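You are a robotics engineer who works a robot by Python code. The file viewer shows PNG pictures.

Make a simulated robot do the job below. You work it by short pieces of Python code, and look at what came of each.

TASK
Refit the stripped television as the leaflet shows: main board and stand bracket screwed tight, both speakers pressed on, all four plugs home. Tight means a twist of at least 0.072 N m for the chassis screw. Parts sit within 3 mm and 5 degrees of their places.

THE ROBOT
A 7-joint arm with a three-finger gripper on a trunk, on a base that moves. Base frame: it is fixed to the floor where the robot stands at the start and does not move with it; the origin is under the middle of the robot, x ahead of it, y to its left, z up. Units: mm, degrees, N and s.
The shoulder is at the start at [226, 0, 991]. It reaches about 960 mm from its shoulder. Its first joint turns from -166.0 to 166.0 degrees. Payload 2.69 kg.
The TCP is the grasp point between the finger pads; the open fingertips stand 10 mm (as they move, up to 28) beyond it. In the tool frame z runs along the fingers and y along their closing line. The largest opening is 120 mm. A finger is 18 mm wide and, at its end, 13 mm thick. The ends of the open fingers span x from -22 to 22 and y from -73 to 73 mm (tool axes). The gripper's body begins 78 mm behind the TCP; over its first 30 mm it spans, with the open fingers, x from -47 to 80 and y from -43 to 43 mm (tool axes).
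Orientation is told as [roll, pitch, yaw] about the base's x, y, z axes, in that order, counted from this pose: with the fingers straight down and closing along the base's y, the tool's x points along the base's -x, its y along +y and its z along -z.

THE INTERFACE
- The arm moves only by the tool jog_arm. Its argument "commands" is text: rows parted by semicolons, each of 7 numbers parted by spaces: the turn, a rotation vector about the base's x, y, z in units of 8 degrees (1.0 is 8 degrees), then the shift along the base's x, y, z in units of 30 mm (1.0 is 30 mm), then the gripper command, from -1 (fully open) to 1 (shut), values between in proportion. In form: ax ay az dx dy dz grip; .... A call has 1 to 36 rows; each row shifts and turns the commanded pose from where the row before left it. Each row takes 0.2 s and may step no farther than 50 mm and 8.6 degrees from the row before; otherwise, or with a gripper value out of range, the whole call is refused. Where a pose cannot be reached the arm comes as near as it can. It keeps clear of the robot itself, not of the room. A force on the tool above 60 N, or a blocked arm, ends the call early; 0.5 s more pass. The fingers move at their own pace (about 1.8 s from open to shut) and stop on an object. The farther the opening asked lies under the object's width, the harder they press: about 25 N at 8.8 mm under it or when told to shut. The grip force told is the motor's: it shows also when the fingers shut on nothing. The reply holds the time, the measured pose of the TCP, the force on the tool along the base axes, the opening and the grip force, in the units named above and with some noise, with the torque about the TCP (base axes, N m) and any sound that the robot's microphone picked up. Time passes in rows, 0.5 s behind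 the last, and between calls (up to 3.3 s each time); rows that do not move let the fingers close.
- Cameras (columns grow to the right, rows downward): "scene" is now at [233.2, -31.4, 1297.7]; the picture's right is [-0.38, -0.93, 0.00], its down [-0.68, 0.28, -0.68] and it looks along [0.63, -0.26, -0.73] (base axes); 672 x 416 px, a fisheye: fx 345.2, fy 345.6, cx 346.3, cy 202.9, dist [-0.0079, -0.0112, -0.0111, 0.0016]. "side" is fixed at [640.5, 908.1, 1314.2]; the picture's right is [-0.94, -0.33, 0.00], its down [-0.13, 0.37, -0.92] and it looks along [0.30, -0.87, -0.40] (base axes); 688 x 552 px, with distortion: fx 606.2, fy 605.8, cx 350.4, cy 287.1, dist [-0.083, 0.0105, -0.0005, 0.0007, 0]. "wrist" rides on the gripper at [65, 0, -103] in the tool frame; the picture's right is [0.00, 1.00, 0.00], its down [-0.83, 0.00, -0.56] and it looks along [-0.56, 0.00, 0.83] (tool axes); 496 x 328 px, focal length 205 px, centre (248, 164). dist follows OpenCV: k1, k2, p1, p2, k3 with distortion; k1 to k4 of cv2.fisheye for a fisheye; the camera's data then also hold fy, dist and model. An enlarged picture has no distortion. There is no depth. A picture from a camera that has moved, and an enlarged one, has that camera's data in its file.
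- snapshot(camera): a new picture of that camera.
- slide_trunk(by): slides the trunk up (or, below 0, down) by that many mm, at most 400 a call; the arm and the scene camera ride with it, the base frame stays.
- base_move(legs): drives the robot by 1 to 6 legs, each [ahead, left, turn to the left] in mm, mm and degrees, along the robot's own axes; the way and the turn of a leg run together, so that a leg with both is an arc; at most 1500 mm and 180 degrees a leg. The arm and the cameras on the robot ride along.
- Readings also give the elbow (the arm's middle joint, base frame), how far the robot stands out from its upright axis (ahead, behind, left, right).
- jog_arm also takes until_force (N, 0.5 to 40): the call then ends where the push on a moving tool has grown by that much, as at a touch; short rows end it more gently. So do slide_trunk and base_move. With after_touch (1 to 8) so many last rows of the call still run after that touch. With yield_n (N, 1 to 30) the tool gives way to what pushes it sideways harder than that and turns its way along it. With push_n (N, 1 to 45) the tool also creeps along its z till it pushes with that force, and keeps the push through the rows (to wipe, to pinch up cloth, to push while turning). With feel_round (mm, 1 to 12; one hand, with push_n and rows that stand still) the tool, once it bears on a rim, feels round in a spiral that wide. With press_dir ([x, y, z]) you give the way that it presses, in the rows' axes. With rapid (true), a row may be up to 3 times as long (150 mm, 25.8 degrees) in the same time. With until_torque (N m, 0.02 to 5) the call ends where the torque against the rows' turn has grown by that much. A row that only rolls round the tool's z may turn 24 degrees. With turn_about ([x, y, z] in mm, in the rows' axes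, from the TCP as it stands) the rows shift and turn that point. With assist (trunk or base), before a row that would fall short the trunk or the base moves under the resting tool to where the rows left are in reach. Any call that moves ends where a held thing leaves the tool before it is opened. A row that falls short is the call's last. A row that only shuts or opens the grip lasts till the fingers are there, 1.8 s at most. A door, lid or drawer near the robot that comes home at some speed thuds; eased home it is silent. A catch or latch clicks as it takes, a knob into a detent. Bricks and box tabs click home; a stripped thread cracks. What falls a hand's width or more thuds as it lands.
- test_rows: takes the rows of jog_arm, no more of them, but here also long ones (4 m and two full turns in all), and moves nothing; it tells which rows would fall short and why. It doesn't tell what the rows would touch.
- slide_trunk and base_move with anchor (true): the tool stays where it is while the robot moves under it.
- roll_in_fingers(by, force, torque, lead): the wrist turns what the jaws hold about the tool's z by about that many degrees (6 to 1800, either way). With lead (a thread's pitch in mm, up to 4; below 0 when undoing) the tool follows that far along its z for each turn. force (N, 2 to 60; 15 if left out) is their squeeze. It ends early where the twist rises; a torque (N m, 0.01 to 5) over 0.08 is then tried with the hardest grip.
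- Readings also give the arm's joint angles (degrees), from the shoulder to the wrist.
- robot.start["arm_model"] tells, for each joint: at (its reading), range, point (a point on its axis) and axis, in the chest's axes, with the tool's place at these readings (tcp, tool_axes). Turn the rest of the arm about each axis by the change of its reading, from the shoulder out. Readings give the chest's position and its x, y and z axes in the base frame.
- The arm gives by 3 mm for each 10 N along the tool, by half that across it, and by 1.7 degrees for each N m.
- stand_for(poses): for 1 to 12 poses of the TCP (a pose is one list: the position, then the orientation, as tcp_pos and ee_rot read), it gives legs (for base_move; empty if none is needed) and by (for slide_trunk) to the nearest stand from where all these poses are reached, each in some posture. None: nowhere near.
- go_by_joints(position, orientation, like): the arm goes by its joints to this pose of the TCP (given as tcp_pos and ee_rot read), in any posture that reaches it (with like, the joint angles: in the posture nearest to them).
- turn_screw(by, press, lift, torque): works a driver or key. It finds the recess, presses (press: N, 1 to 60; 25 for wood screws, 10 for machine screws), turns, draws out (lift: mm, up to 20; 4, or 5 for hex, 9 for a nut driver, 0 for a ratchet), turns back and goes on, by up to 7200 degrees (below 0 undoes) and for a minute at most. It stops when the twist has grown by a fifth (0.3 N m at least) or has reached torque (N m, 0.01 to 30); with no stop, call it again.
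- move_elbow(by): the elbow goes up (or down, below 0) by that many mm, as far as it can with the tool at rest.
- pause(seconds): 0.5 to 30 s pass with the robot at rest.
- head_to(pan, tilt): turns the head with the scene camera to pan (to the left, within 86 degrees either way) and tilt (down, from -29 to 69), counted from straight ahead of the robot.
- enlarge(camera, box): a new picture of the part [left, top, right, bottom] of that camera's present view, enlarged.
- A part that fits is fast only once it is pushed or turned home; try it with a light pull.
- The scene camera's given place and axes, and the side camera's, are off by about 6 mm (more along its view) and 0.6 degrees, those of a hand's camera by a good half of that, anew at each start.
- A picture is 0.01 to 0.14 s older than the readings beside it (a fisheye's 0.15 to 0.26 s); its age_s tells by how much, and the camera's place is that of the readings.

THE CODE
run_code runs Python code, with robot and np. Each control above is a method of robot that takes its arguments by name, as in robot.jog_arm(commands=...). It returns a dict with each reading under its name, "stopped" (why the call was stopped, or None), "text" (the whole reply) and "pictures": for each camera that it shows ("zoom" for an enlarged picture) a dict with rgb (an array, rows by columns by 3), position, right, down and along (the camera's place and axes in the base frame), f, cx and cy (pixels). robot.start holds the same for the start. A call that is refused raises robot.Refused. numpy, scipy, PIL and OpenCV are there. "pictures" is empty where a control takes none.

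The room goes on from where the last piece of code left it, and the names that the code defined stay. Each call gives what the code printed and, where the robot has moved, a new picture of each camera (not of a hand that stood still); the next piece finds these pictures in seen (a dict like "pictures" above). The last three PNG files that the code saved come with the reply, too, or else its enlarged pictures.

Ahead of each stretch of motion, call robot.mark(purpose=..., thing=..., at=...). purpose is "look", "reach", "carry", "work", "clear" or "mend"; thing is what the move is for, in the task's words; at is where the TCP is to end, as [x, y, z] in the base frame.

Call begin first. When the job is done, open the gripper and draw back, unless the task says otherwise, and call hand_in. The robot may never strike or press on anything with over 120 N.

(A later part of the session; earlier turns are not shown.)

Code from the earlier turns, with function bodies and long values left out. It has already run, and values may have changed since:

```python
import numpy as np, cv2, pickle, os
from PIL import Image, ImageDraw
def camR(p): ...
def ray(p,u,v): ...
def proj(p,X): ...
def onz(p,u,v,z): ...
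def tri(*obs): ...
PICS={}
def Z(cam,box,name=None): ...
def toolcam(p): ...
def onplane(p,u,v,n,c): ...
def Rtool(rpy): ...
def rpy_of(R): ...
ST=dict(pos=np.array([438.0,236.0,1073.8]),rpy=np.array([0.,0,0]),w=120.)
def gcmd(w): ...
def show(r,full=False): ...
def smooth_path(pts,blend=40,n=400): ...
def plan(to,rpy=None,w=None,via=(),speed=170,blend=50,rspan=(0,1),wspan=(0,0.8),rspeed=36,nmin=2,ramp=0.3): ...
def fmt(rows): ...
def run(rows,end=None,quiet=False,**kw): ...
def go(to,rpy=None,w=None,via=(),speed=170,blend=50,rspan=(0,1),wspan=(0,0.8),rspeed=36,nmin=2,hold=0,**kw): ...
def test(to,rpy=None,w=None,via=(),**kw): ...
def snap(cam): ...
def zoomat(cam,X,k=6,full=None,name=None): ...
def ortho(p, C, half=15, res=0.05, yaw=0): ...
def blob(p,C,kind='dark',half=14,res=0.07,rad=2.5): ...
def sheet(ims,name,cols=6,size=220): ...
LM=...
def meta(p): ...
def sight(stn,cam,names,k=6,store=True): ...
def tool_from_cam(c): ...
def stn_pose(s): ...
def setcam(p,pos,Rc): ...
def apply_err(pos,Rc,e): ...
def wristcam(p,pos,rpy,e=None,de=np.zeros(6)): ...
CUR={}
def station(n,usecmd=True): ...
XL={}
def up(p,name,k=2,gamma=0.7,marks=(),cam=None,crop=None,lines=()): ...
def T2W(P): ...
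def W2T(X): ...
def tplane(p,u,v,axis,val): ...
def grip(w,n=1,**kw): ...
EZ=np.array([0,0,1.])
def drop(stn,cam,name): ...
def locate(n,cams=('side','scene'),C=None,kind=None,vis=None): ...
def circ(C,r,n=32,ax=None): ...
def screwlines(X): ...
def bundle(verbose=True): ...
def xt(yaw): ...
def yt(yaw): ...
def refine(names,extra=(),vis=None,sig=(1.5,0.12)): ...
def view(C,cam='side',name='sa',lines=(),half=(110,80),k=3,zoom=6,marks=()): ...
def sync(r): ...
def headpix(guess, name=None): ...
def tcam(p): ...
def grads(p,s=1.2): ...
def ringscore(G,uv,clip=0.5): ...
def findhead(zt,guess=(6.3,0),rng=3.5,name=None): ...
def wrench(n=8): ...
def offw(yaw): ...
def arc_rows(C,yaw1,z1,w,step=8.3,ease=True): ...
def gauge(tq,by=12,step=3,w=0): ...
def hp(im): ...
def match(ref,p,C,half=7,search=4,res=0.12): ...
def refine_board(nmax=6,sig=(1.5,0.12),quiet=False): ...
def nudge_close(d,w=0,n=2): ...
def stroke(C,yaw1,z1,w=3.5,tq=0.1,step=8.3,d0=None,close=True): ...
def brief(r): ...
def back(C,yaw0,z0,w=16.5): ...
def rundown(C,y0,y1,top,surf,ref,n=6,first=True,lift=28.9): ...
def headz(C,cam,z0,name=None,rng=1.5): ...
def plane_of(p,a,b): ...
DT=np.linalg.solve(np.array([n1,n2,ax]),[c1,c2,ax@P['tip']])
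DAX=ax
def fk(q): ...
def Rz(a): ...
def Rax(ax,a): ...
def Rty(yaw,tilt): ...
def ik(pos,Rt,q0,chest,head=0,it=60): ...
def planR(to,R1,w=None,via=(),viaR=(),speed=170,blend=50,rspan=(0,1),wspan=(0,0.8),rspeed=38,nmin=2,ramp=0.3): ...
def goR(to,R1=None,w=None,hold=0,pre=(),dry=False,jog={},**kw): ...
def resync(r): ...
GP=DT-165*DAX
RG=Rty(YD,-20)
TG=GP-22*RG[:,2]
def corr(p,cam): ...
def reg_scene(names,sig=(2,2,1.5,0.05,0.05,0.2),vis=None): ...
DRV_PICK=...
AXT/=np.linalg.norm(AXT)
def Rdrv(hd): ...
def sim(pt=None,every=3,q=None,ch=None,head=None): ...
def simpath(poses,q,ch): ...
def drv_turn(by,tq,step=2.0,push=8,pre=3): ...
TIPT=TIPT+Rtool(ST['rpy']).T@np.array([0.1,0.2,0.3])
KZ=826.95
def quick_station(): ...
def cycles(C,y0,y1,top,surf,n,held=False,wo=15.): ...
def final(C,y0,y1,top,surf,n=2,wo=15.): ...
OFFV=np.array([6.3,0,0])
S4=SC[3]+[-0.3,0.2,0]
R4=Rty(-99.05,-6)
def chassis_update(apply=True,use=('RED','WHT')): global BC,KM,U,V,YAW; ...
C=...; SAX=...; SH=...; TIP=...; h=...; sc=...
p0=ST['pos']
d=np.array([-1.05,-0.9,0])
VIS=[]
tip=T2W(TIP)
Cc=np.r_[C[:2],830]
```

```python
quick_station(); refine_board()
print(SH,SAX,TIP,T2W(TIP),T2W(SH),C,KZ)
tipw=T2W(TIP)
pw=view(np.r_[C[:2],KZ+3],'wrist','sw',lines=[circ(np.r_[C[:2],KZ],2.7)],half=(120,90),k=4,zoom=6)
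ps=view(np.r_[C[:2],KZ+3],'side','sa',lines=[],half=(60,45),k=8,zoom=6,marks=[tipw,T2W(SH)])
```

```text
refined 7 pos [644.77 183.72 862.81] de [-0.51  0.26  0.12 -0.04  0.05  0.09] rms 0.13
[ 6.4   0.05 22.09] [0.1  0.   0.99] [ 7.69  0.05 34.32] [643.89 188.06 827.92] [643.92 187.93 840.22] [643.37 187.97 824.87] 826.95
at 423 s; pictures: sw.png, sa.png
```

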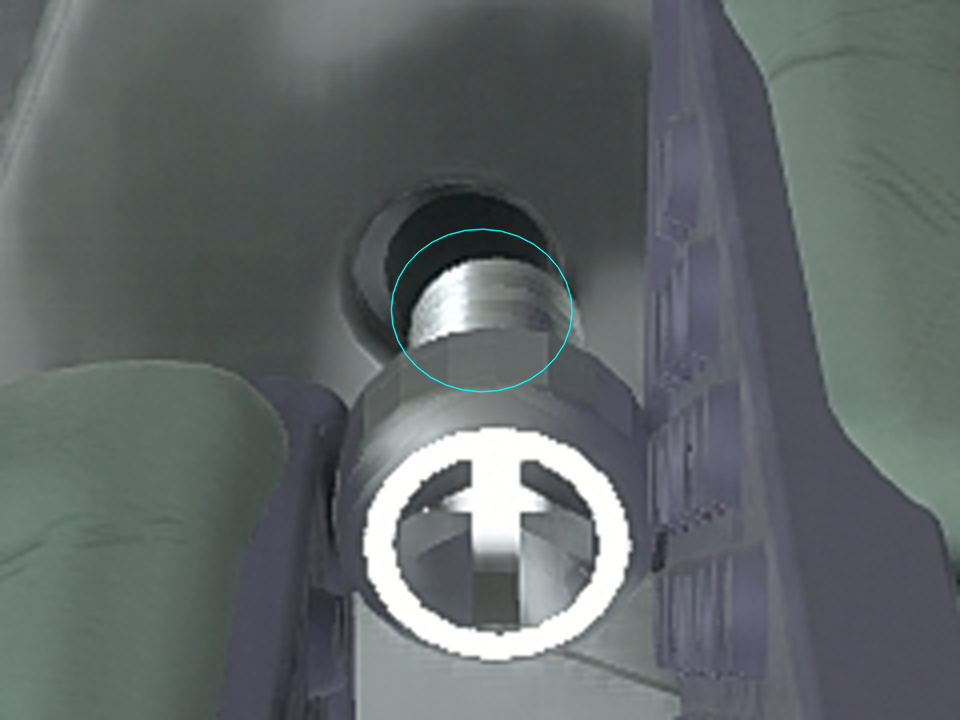

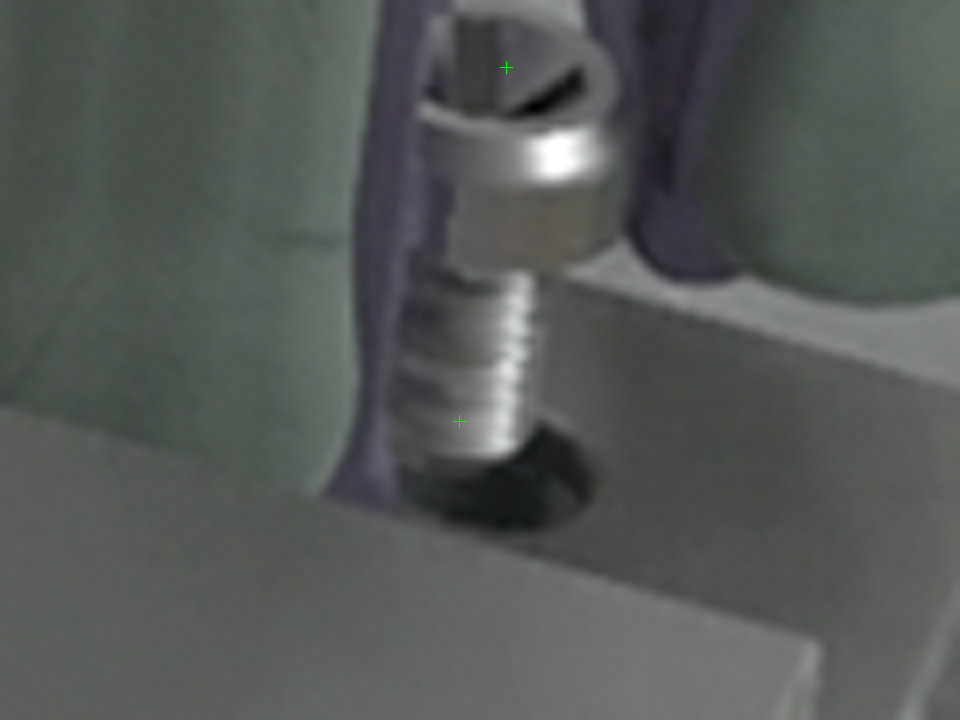

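```python
chassis_update(apply=False)
hb=onz(pw,455,285,KZ); hc=onz(pw,470,270,824.87); hs=onz(ps,498,472,KZ)
print('bracket hole',hb,hs,'boss',hc)
HK1=np.r_[(0.4*hb[:2]+0.6*hc[:2]),KZ]
d=np.r_[HK1[:2]-tipw[:2],0]; print(d)
robot.mark(purpose='carry',thing='bracket screw',at=(ST['pos']+d+[0,0,-6]).tolist())
r=go(ST['pos']+d,hold=1)
quick_station(); refine_board()
tipw=T2W(TIP); print(tipw,HK1)
pw=view(np.r_[C[:2],KZ+3],'wrist','sw',lines=[circ(HK1,2.7)],half=(120,90),k=4,zoom=6)
ps=view(np.r_[C[:2],KZ+3],'side','sa',lines=[],half=(60,45),k=8,zoom=6,marks=[tipw,T2W(SH)])
```

```text
n 18 turn -0.015 shift at K1 [-0.01  0.05  0.  ] at board [-0.    0.01  0.  ] res 0.12
bracket hole [642.41 188.65 826.95] [642.62 188.83 826.95] boss [642.95 188.17 824.87]
[-1.15  0.31  0.  ]
t 423.8 stop: None | pos [643.1, 183.9, 862.4] rot [0.1, -5.4, -78.1] F [0.7, 0.6, 0.6] T [0.02, 0.0, -0.02] w 9.0 g 25.4
   joint angles: [51.4, 105.6, -85.0, 133.9, -77.3, 87.8, -19.7] | elbow: [553.2, -145.6, 1134.5] | joints allow a turn about the tool's z of: [190.0, -150.0] | robot x, y, heading: [86.2, 107.2, -0.1] | chest position: [212.9, 104.0, 1034.6]
refined 7 pos [642.85 184.45 862.64] de [-0.66  0.61  0.46 -0.05  0.03  0.06] rms 0.12
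[642.01 188.79 827.75] [642.74 188.36 826.95]
at 424 s; pictures: scene, wrist, side, sw.png, sa.png
```

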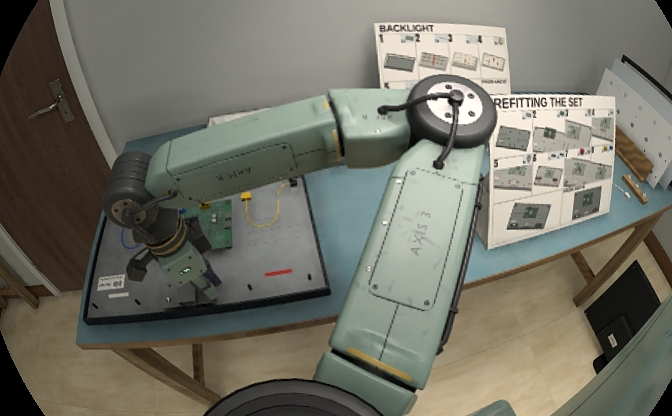

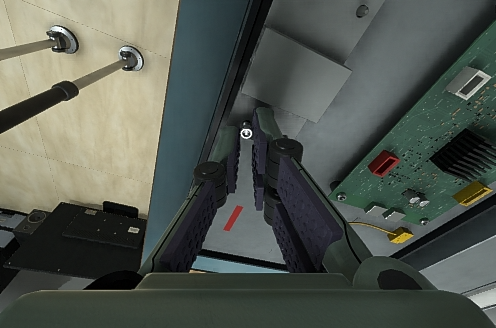

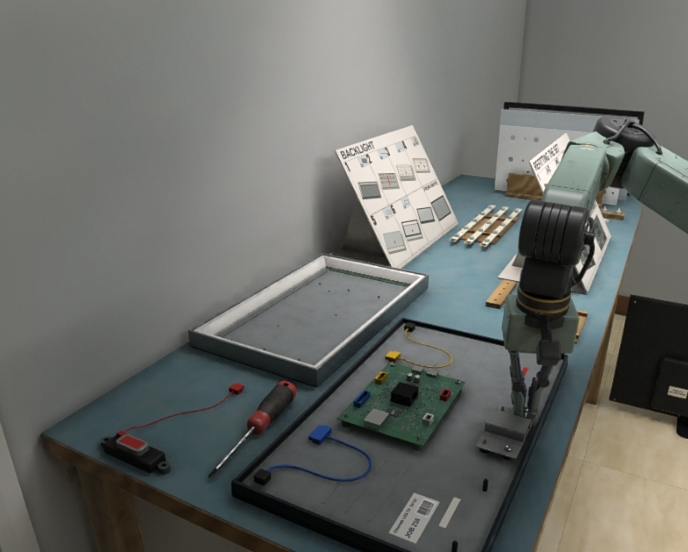

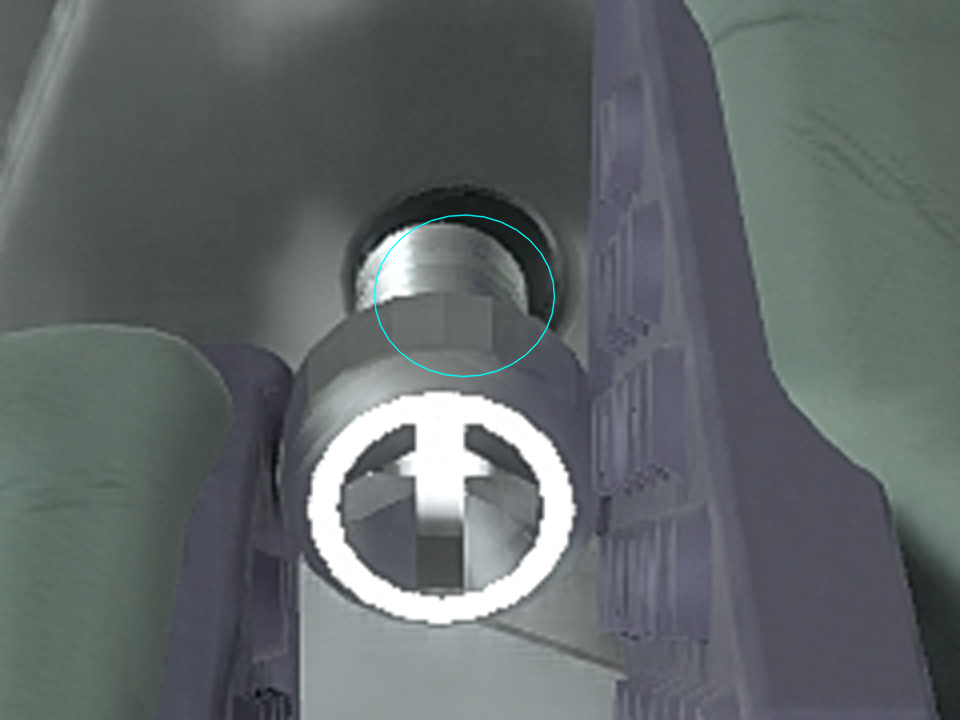

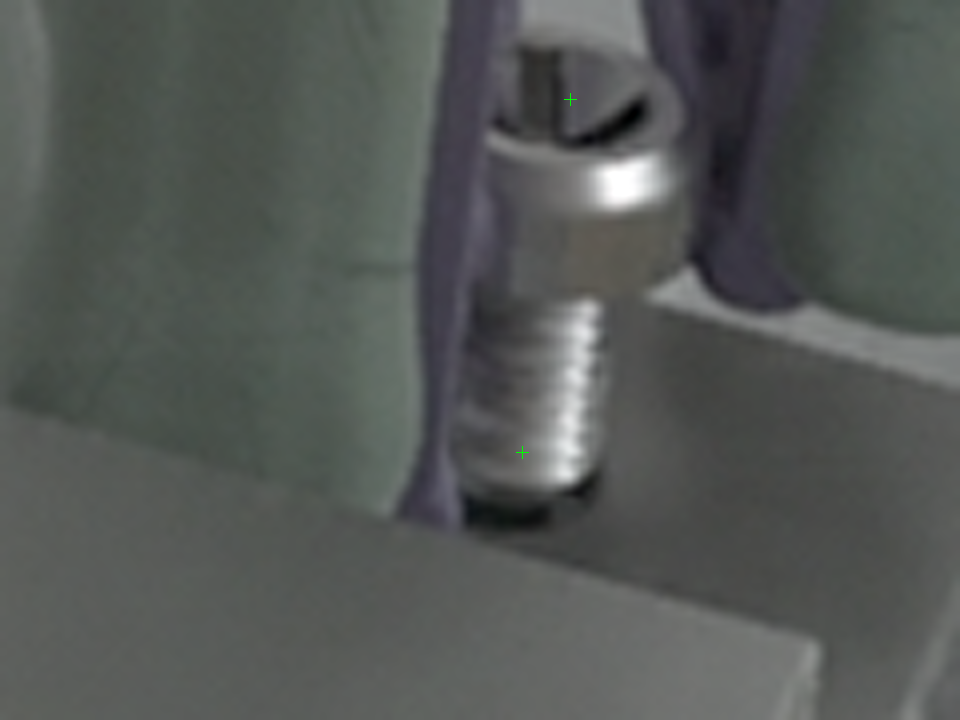

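```python
g=gcmd(0)
rows=[np.r_[0,0,0,np.array([0.3,-0.18,-0.8])/30,g],np.r_[0,0,0,np.array([0.25,-0.15,-0.8])/30,g]]+[np.r_[0,0,0,0,0,-0.8/30,g]]*7
end=dict(pos=ST['pos']+sum(x[3:6] for x in rows)*30,rpy=ST['rpy'],w=0)
r=run(rows,end,until_force=3.5)
quick_station(); refine_board()
tipw=T2W(TIP); print(tipw,T2W(SH),HK1)
pw=view(np.r_[C[:2],KZ+3],'wrist','sw',lines=[circ(HK1,2.7)],half=(120,90),k=4,zoom=6)
ps=view(np.r_[C[:2],KZ+3],'side','sa',lines=[],half=(60,45),k=8,zoom=6,marks=[tipw,T2W(SH)])
```

```text
t 426.3 stop: stopped in row 9: the force on the tool changed by as much as was asked; the commanded pose now lies on the row's line, as far along as the tool got | pos [643.5, 183.2, 856.9] rot [0.2, -5.4, -78.1] F [1.8, 0.1, -0.2] T [0.0, -0.05, -0.02] w 9.0 g 25.0
   joint angles: [51.2, 105.3, -85.9, 134.0, -78.1, 87.4, -19.6] | elbow: [558.3, -143.6, 1131.9] | joints allow a turn about the tool's z of: [190.0, -150.0] | robot x, y, heading: [86.2, 107.2, -0.1] | chest position: [213.0, 104.0, 1034.6] | stopped in row 9: the force on the tool changed by as much as was asked; the commanded pose now lies on the row's line, as far along as the tool got
refined 6 pos [643.79 184.03 857.08] de [ 0.06  1.22 -0.32  0.01  0.04  0.03] rms 0.14
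[642.97 188.38 822.19] [642.98 188.25 834.49] [642.74 188.36 826.95]
at 426 s; pictures: scene, wrist, side, sw.png, sa.png
```

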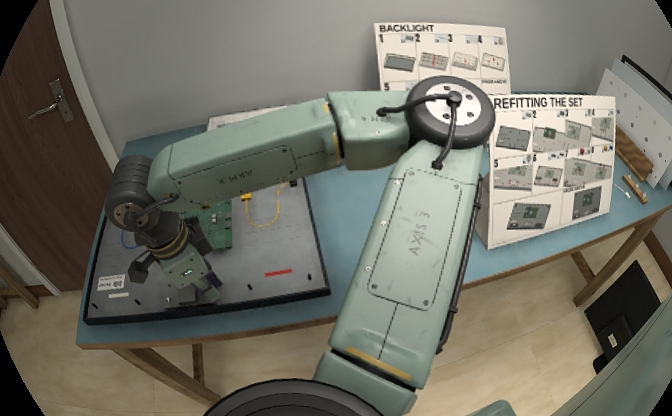

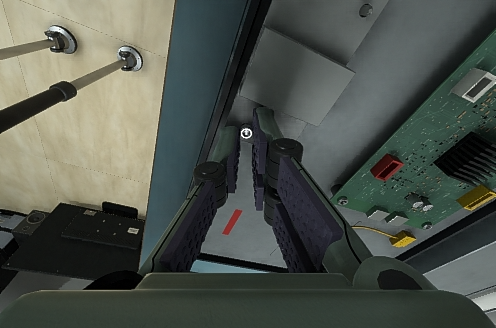

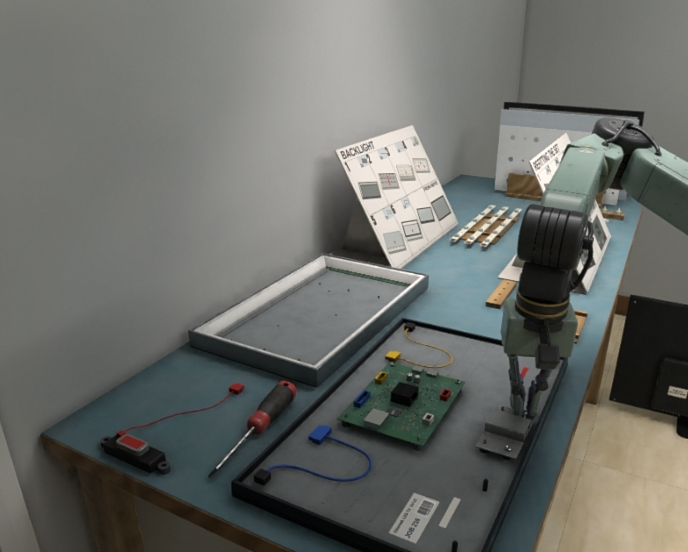

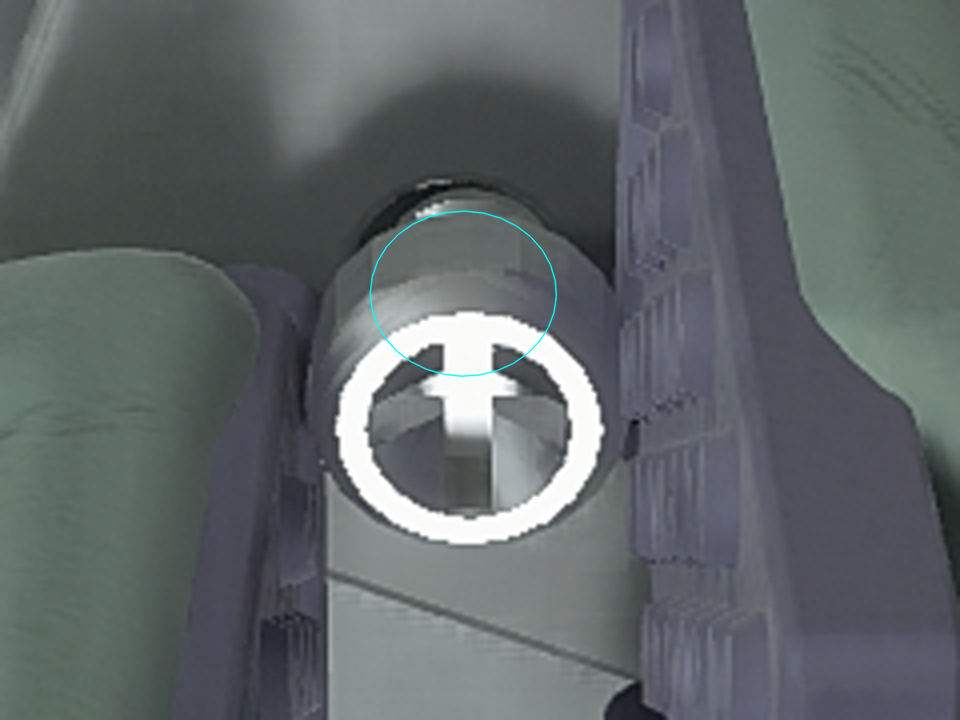

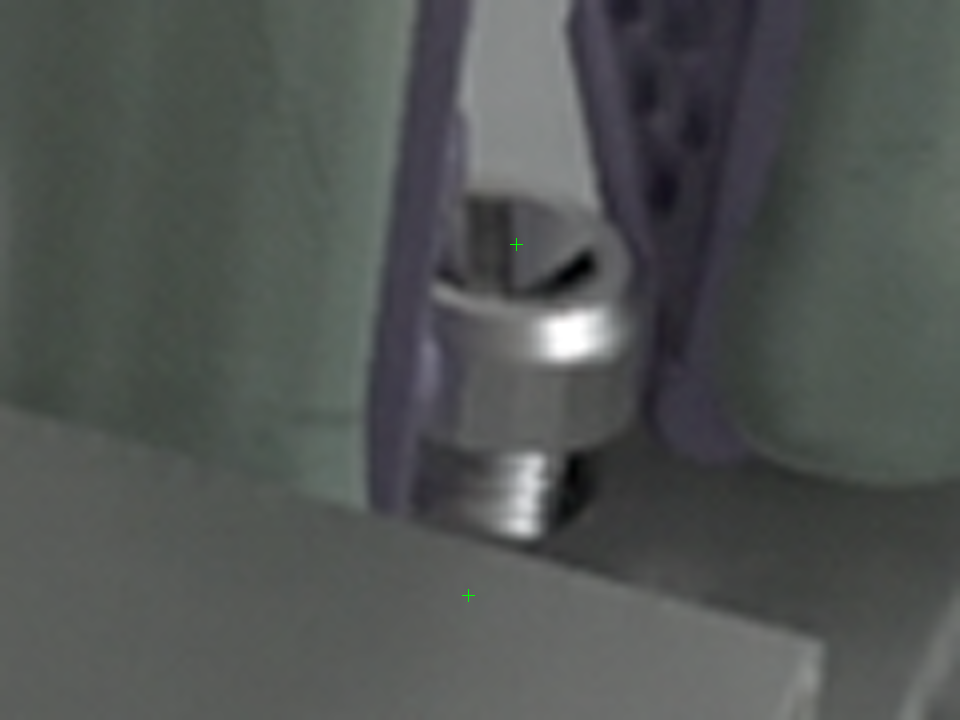

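```python
C=np.array([643.1,188.1,824.87])
robot.mark(purpose='work',thing='bracket screw',at=[C[0],C[1],856])
ST['pos']=np.array([643.79,184.03,857.08])
n=10; dy=-117.; rows=[]; p0=ST['pos'].copy(); Cs=np.r_[T2W(SH)[:2],0]
wts=np.ones(n); wts[0]=wts[-1]=0.5; f=np.r_[0,np.cumsum(wts)]/wts.sum()
X=np.array([Cs+Rz(dy*k)@(p0-Cs)+[0,0,-0.3*k] for k in f]); dx=np.diff(X,axis=0)
rows=[np.r_[0,0,dy*(f[i+1]-f[i])/8,dx[i]/30,gcmd(0)] for i in range(n)]
ST.update(pos=X[-1],rpy=np.array([0,-6,-78+dy]))
rows+=[np.r_[np.zeros(6),gcmd(15)]]
rr,end=arc_rows(C,-80,834+23.2+0.2,15,step=20)
r=run(rows+rr,end,rapid=True)
print(headz(C,'side',834,'sa'))
quick_station(); refine_board(); VIS.clear(); print(findhead(W2T(np.r_[C[:2],834])[2],OFFV[:2]),W2T(np.r_[C[:2],834])); sheet(VIS,'vis.png')
```

```text
t 430.7 stop: None | pos [643.2, 181.5, 857.9] rot [0.2, 0.4, -79.7] F [0.3, 1.4, 0.5] T [0.03, -0.03, 0.0] w 15.3 g 0.1
   joint angles: [55.1, 97.3, -82.2, 134.3, -79.4, 90.0, -20.6] | elbow: [543.3, -166.3, 1084.0] | joints allow a turn about the tool's z of: [200.0, -150.0] | robot x, y, heading: [86.2, 107.2, -0.1] | chest position: [211.8, 104.5, 1033.9]
(np.float64(833.9), np.float64(-0.15), np.float64(0.81))
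refined 7 pos [643.95 181.1  858.15] de [ 0.5  -0.16  0.62  0.02  0.03 -0.05] rms 0.12
(array([6.8, 0.2]), np.float64(1.2200832750145)) [ 6.86  0.37 24.2 ]
at 431 s; pictures: scene, wrist, side, sa.png, vis.png
```

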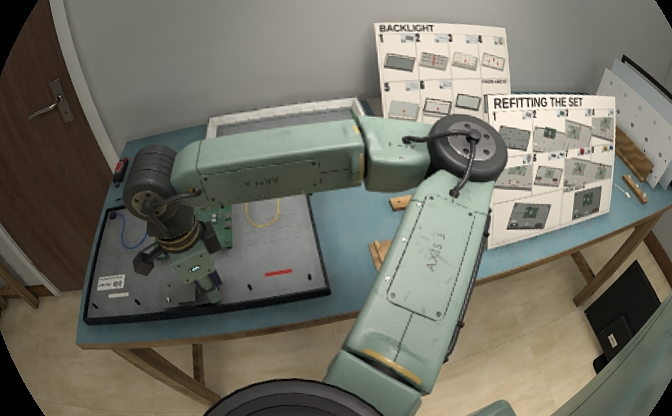

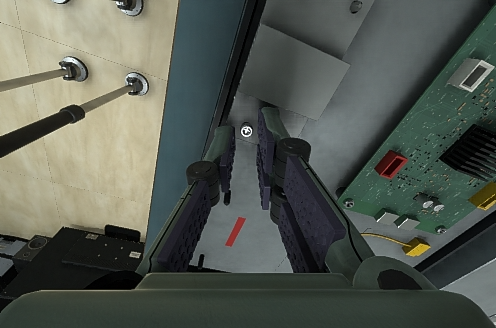

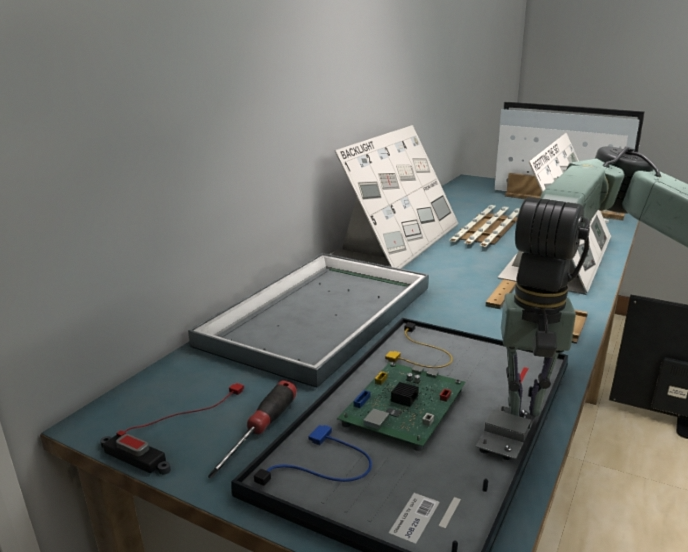

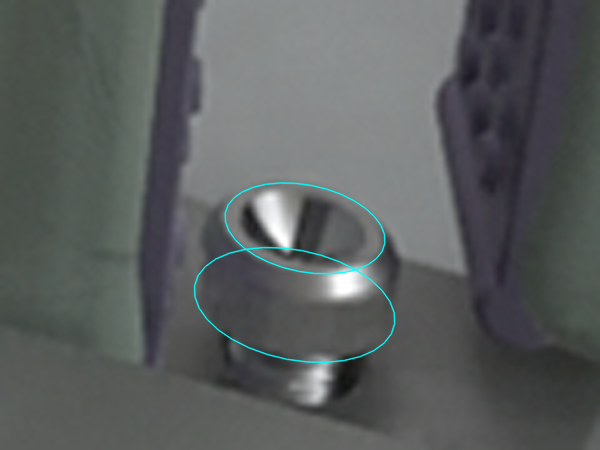

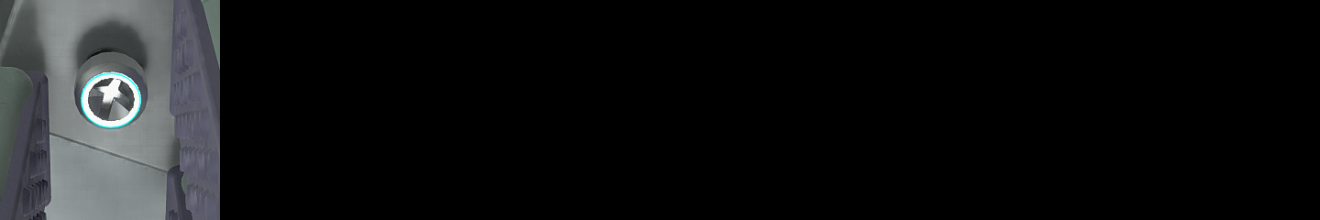

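```python
VIS.clear()
top=cycles(C,-80,-197,833.9,KZ,5)
print(top,headz(C,'side',top,'sa')); sheet(VIS,'vis.png')
```

```text
top 833.9 pred [ 6.86  0.37 24.3 ] seen [6.75 0.2 ] 1.2 z 858.15
t 435.7 None [644.8, 182.7, 856.0] [0.1, 0.5, -79.9] F [-0.5, 0.0, -0.5] T [-0.01, -0.03, 0.0] w 14.8 0.1 []
  top 833.64 pred [ 5.89 -0.56 22.73] seen [ 6.1 -0.7] 1.21 z 856.32
t 440.5 None [645.1, 182.1, 858.5] [0.1, 0.3, -79.7] F [0.4, 0.0, -0.3] T [0.01, -0.02, -0.03] w 15.3 0.1 []
  top 833.38 pred [ 5.63  0.1  25.35] seen [ 5.7 -0. ] 1.22 z 858.69
t 445.5 None [642.7, 183.2, 856.1] [0.0, 0.5, -79.9] F [-0.1, -0.5, 0.2] T [-0.04, 0.06, -0.01] w 14.8 0.2 []
  top 833.12 pred [ 4.95  0.2  23.73] seen [4.95 0.05] 1.21 z 856.8
t 450.5 None [644.9, 180.0, 855.5] [0.1, 0.3, -80.0] F [0.5, -0.8, 0.0] T [0.04, 0.01, 0.0] w 15.4 0.1 []
  top 832.86 pred [ 7.66 -0.11 23.65] seen [ 7.55 -0.15] 1.21 z 856.46
t 455.5 None [644.7, 181.8, 856.4] [0.0, 0.2, -79.7] F [-0.6, 0.1, 0.1] T [0.01, 0.0, -0.03] w 14.8 0.1 []
832.6 (np.float64(832.8), np.float64(-0.45), np.float64(0.84))
at 456 s; pictures: scene, wrist, side, sa.png, vis.png
```

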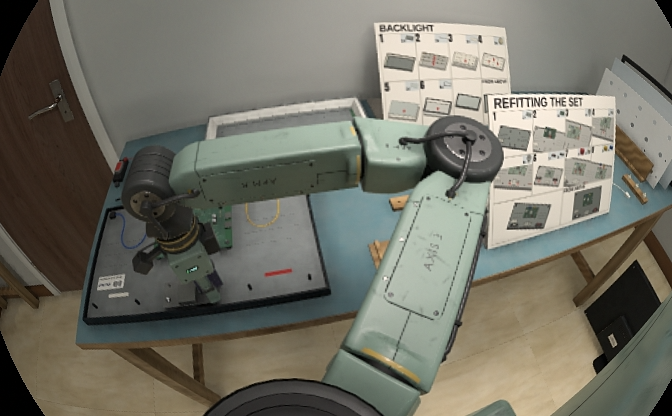

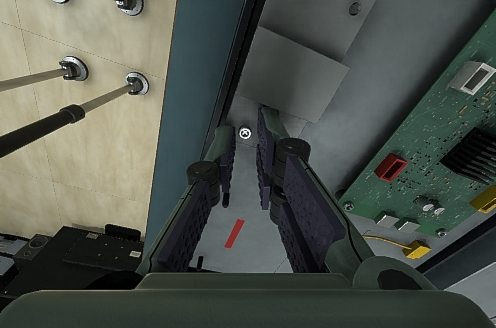

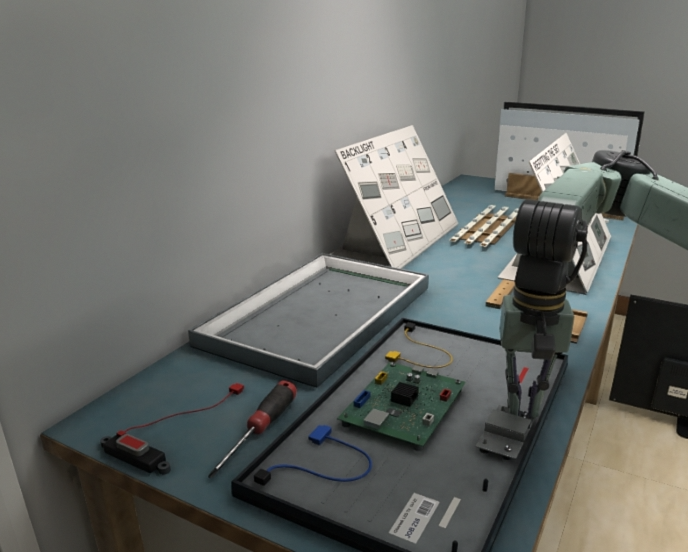

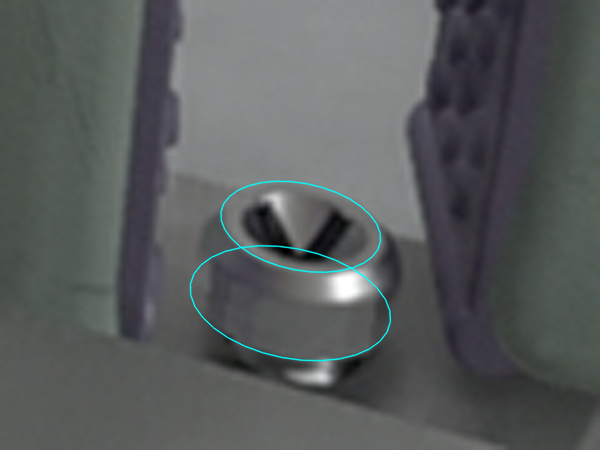

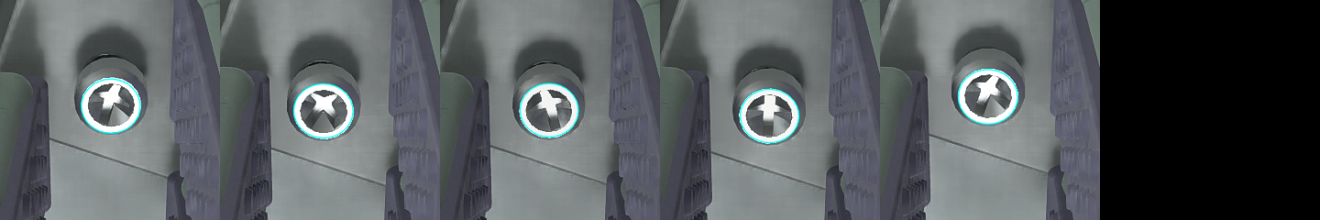

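```python
VIS.clear()
top=cycles(C,-80,-197,832.75,KZ,5)
print(top,headz(C,'side',top,'sa')); sheet(VIS,'vis.png'); chassis_update(apply=False)
```

```text
top 832.75 pred [ 5.79 -0.65 23.28] seen [ 5.8  -0.85] 1.23 z 856.0
t 460.5 None [644.3, 181.9, 856.1] [0.3, 0.4, -80.1] F [0.3, 0.2, 0.1] T [0.01, 0.04, -0.03] w 15.5 0.1 []
  top 832.49 pred [ 5.72 -0.01 24.71] seen [ 5.8  -0.15] 1.2 z 857.15
t 465.3 None [644.4, 181.2, 854.8] [0.3, 0.3, -79.4] F [0.4, 1.9, 2.5] T [0.05, 0.0, -0.05] w 14.7 0.1 []
  top 832.23 pred [ 6.62  0.15 23.32] seen [6.6 0.2] 1.23 z 855.51
t 470.2 None [644.5, 181.2, 855.9] [0.2, 0.5, -79.7] F [0.1, 0.1, 0.1] T [0.01, 0.01, 0.0] w 14.7 0.0 []
  top 831.97 pred [ 5.6  -0.13 24.05] seen [ 5.7 -0.3] 1.21 z 855.97
t 475.2 None [645.1, 181.6, 856.6] [0.2, 0.4, -79.7] F [0.1, -0.5, 0.0] T [0.0, 0.01, 0.0] w 15.2 0.0 []
  top 831.71 pred [ 6.62 -0.75 24.33] seen [ 6.65 -0.95] 1.22 z 855.99
t 480.2 None [644.4, 182.5, 855.8] [0.0, 0.4, -79.8] F [0.1, -0.2, 0.7] T [-0.01, 0.01, 0.0] w 14.7 0.0 []
831.45 (np.float64(831.45), np.float64(-0.3), np.float64(0.85))
n 18 turn -0.016 shift at K1 [-0.03  0.06  0.  ] at board [-0.02  0.02  0.  ] res 0.12
at 480 s; pictures: scene, wrist, side, sa.png, vis.png
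```

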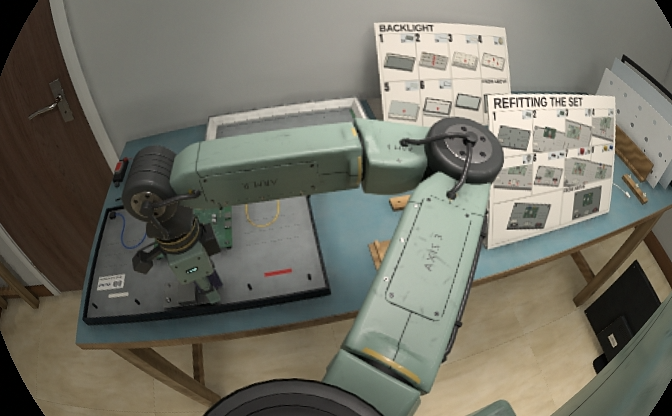

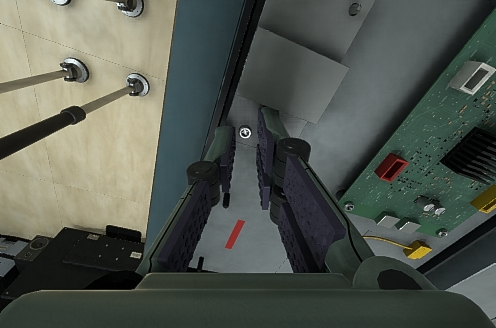

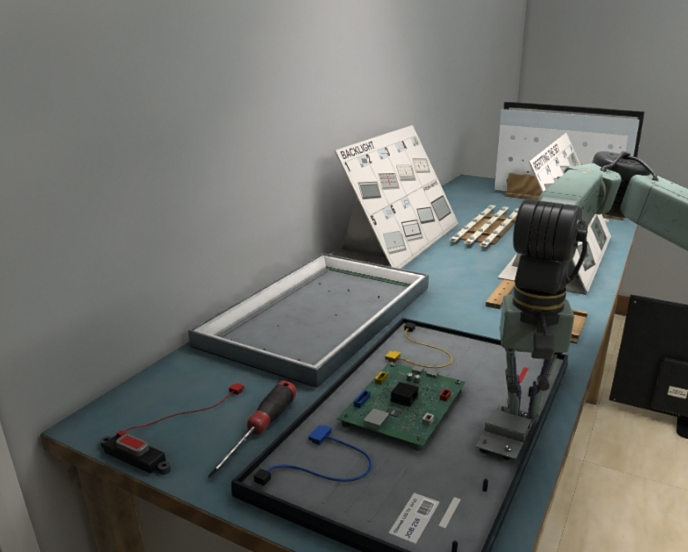

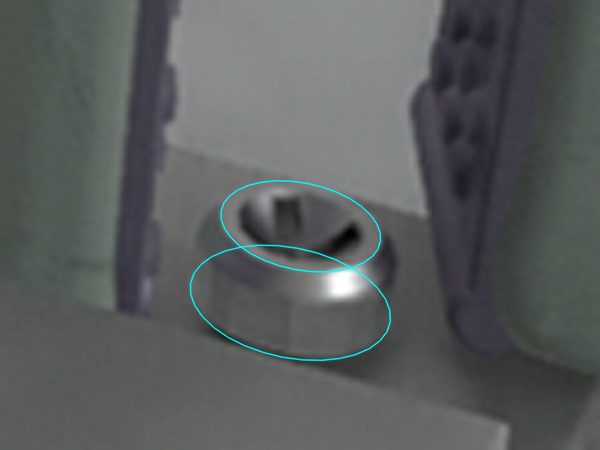

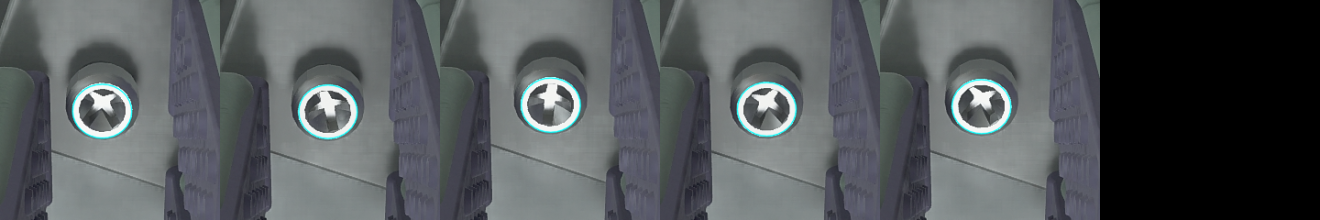

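```python
VIS.clear()
top=final(C,-80,-197,831.45,KZ,2)
print(top,ST); sheet(VIS,'vis.png'); print(headz(C,'side',top,'sa'),headz(C,'scene',top,'sb'))
```

```text
top 831.45 pred [ 5.47 -0.52 24.67] seen [ 5.5  -0.75] 1.21 z 856.07
t 485.3 stopped in row 16: the torque grew by the amount asked; the commanded pose is now the measured one [636.8, 188.4, 854.6] [0.1, 0.6, 174.6] F [0.6, 0.0, 1.1] T [0.08, -0.07, 0.0] w 9.0 24.7 []
(array([ 6.3, -0. ]), np.float64(0.9464156790344078))
831.2157777777778 {'pos': array([636.83, 188.69, 855.25]), 'rpy': array([   0. ,    0. , -185.4]), 'w': 1}
(np.float64(832.62), np.float64(-0.3), np.float64(0.14)) (np.float64(829.72), np.float64(0.6), np.float64(0.24))
at 485 s; pictures: scene, wrist, side, vis.png, sa.png, sb.png
```

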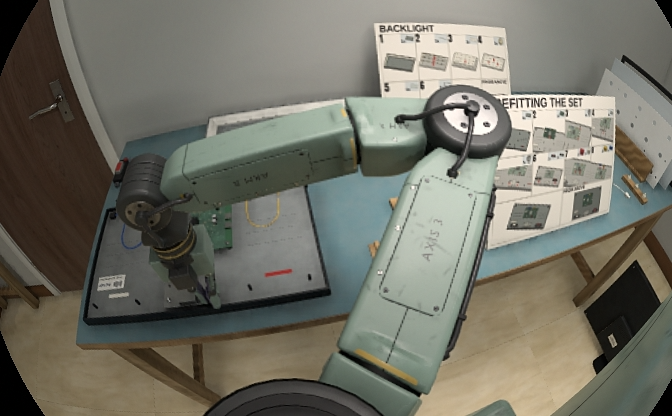

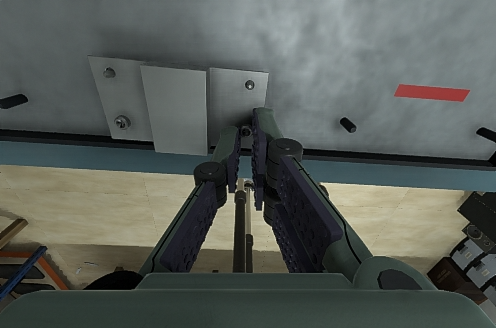

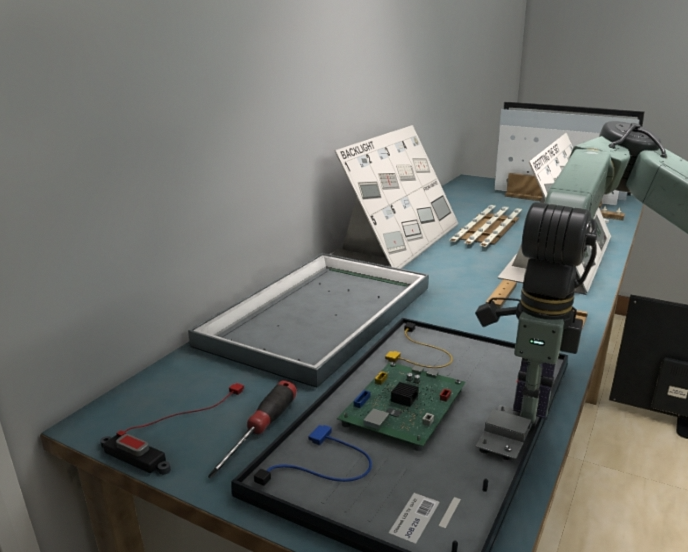

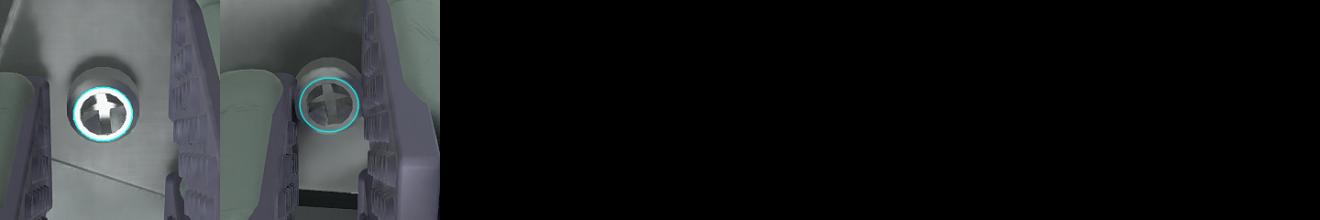

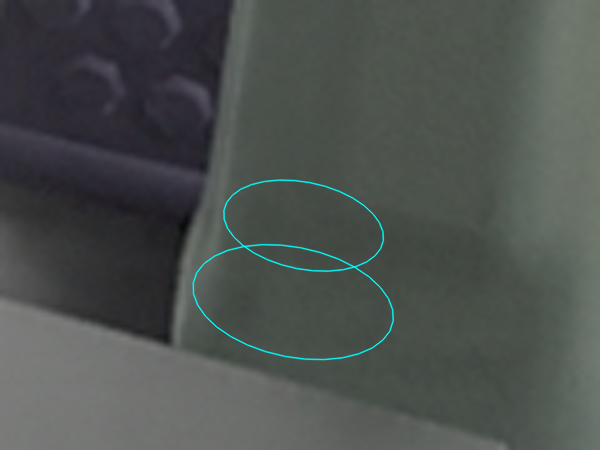

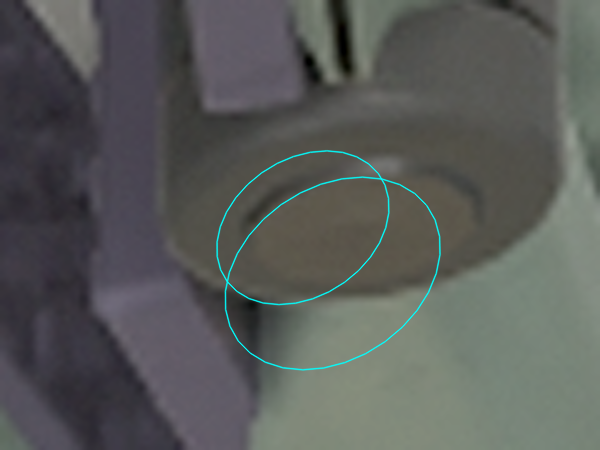

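```python
print(LM.keys(), XL.keys())
station('k1end',False)
refine(['RED'])
pw=corr(zoomat('wrist',np.r_[C[:2],831.1],6,corr(snap('wrist'),'wrist')),'wrist')
im,G=ortho(pw,np.r_[C[:2],831.1],6,0.02)
Image.fromarray((255*(im/255.)**0.6).astype(np.uint8)).save('o.png')
```

```text
dict_keys(['B1', 'B2', 'K1', 'K2', 'RED', 'WHT', 'H1', 'H2', 'H3', 'H4', 'G1', 'G2', 'G3', 'G4', 'F1', 'F2', 'F3', 'F4', 'E1', 'E2', 'E3', 'E4']) dict_keys(['B1', 'B2', 'H1', 'H2', 'H3', 'H4', 'K1', 'K2', 'RED', 'WHT', 'G1', 'G2', 'G3', 'G4', 'F2', 'F4', 'E1', 'E2'])
k1end cmd [636.83 188.69 855.25] [   0.     0.  -185.4] read [636.8, 188.4, 854.6] [0.1, 0.6, 174.6] cam [635.   188.77 853.35] [  0.13   0.49 174.99]
refined pos [636.44 188.26 854.08] de [ 0.54 -0.33  0.11 -0.   -0.    0.01] res mm [ 0. -0.]
at 485 s; pictures: o.png
```

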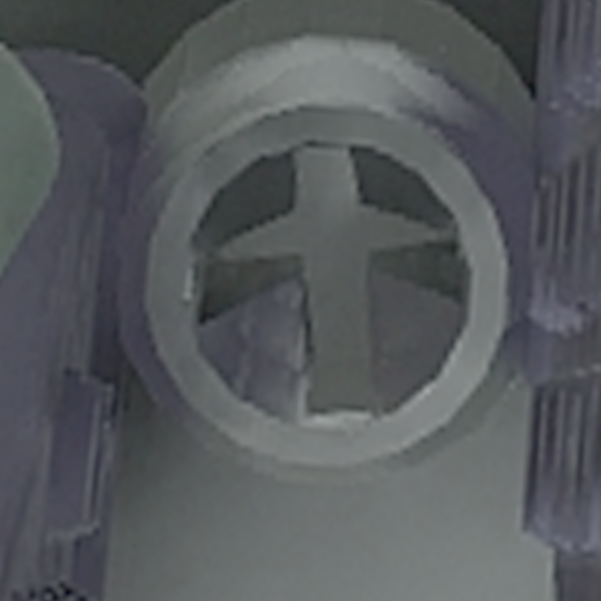

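```python
for n,box in [('postA',[318,105,378,145]),('postB',[436,115,496,155]),('postC',[0,82,60,122])]:
    PICS['k1_'+n]=corr(Z('wrist',box),'wrist')
print(DT,DAX,GP,TG,DRV_PICK,TIPT,AXT)
ax=[DT,DT-DAX*230] if (GP-DT)@DAX<0 else [DT,DT+DAX*230]
p=view((ax[0]+ax[1])/2,'side','sa',lines=[ax],half=(340,270),k=1.5,zoom=4,marks=[GP])
q=view((ax[0]+ax[1])/2,'scene','sb',lines=[ax],half=(200,200),k=2,zoom=4,marks=[GP])
```

```text
[999.22 417.52 804.88] [ 0.08  0.99 -0.06] [986.26 253.37 815.37] [985.67 245.86 836.05] {'pos': array([985.17, 247.17, 836.39]), 'rpy': array([  0.1 , -20.17,  85.48])} [-149.22   -0.68   88.61] [-0.91 -0.    0.4 ]
at 485 s; pictures: sa.png, sb.png
```

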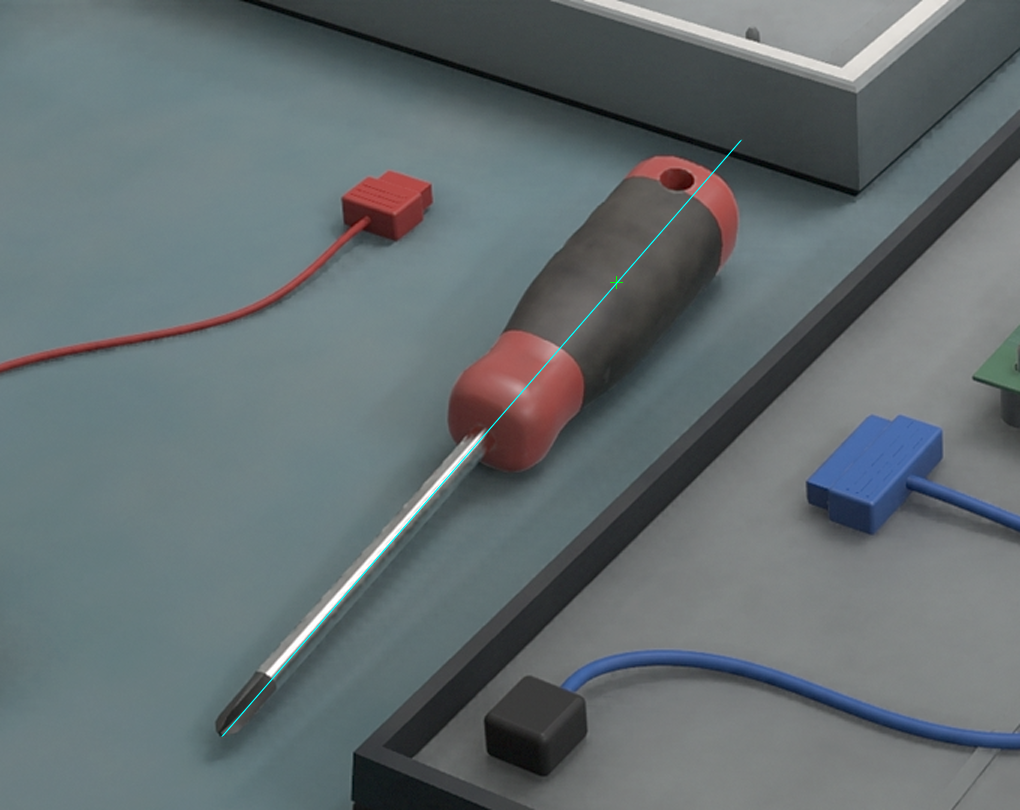

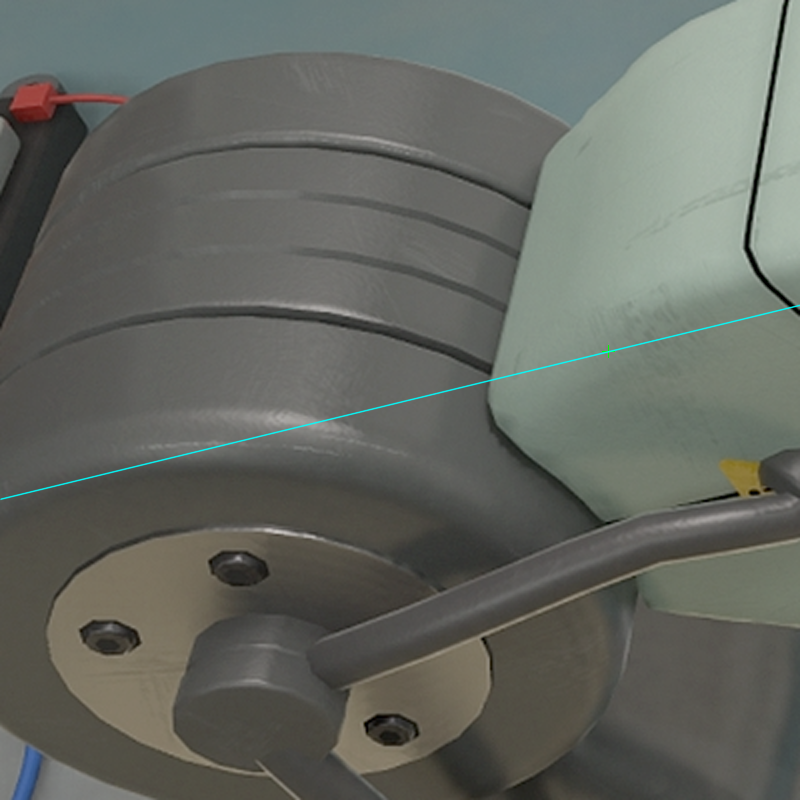

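```python
robot.mark(purpose='reach',thing='screwdriver',at=TG.tolist())
zt=RG[:,2]; p0=ST['pos'].copy(); ST['w']=16
pre=[np.r_[np.zeros(6),gcmd(16)]]
kw=dict(via=[p0+[0,0,70],TG-85*zt],blend=45,rspan=(0.08,0.85),wspan=(0.1,0.7),speed=200)
rows,end=planR(TG-32*zt,RG,48,**kw); sim(every=3)
r=goR(TG-32*zt,RG,48,pre=pre,hold=1,**kw)
quick_station()
print(CUR['pos'],ST['pos'])
try:
    refine_board()
except Exception as e: print(e)
pw=up(corr(snap('wrist'),'wrist'),'sw',2,lines=[ax],marks=[GP])
tips=[[T2W([x,y,28]) for x in xs] for xs,y in [((-9,9),-24),((-22,22),24)]]
p=view(GP+[0,0,20],'side','sa',lines=[ax]+tips,half=(340,270),k=1.5,zoom=5,marks=[GP])
```

```text
0 q [ 55. 104. -85. 135. -77.  83.  86.] e 0.0 el [ 542. -159. 1124.] wr [ 637.  189. 1091.] tcp [637. 189. 855.] 
3 q [ 55. 105. -82. 135. -74.  85.  85.] e 0.3 el [ 539. -159. 1132.] wr [ 637.  189. 1109.] tcp [637. 189. 874.] 
6 q [ 55. 107. -78. 126. -66.  87.  91.] e 0.0 el [ 537. -154. 1149.] wr [ 675.  180. 1158.] tcp [668. 191. 923.] 
9 q [ 50. 107. -83. 110. -65.  85. 101.] e 0.0 el [ 561. -134. 1142.] wr [ 762.  166. 1155.] tcp [749. 198. 922.] 
12 q [ 43. 106. -88.  94. -64.  83. 111.] e 0.0 el [ 588. -107. 1132.] wr [ 841.  151. 1149.] tcp [830. 204. 920.] 
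15 q [ 35. 104. -91.  76. -62.  81. 122.] e 0.0 el [ 617.  -69. 1120.] wr [ 913.  139. 1142.] tcp [911. 211. 918.] 
18 q [ 25. 101. -94.  57. -62.  81. 125.] e 0.0 el [ 647.  -15. 1099.] wr [ 972.  143. 1120.] tcp [978. 223. 898.] 
21 q [ 23.  98. -96.  55. -63.  78. 124.] e 0.0 el [ 653.   -4. 1083.] wr [ 978.  154. 1089.] tcp [985. 235. 867.] 
22 q [ 23.  98. -96.  55. -64.  78. 124.] e 0.0 el [ 654.   -4. 1082.] wr [ 979.  155. 1087.] tcp [985. 235. 866.] 
t 490.6 stop: None | pos [986.5, 235.9, 867.2] rot [0.0, -19.5, 85.9] F [-0.2, -0.4, 0.0] T [0.0, -0.03, 0.02] w 47.8 g 0.1
   joint angles: [22.7, 98.2, -96.0, 54.9, -63.8, 78.6, 124.0] | elbow: [656.8, -4.4, 1080.8] | joints allow a turn about the tool's z of: [50.0, -290.0] | robot x, y, heading: [86.2, 107.2, -0.1] | chest position: [212.0, 105.7, 1034.6]
[986.05 235.38 866.3 ] [984.81 234.95 866.12]
no patch
at 491 s; pictures: scene, wrist, side, sw.png, sa.png
```

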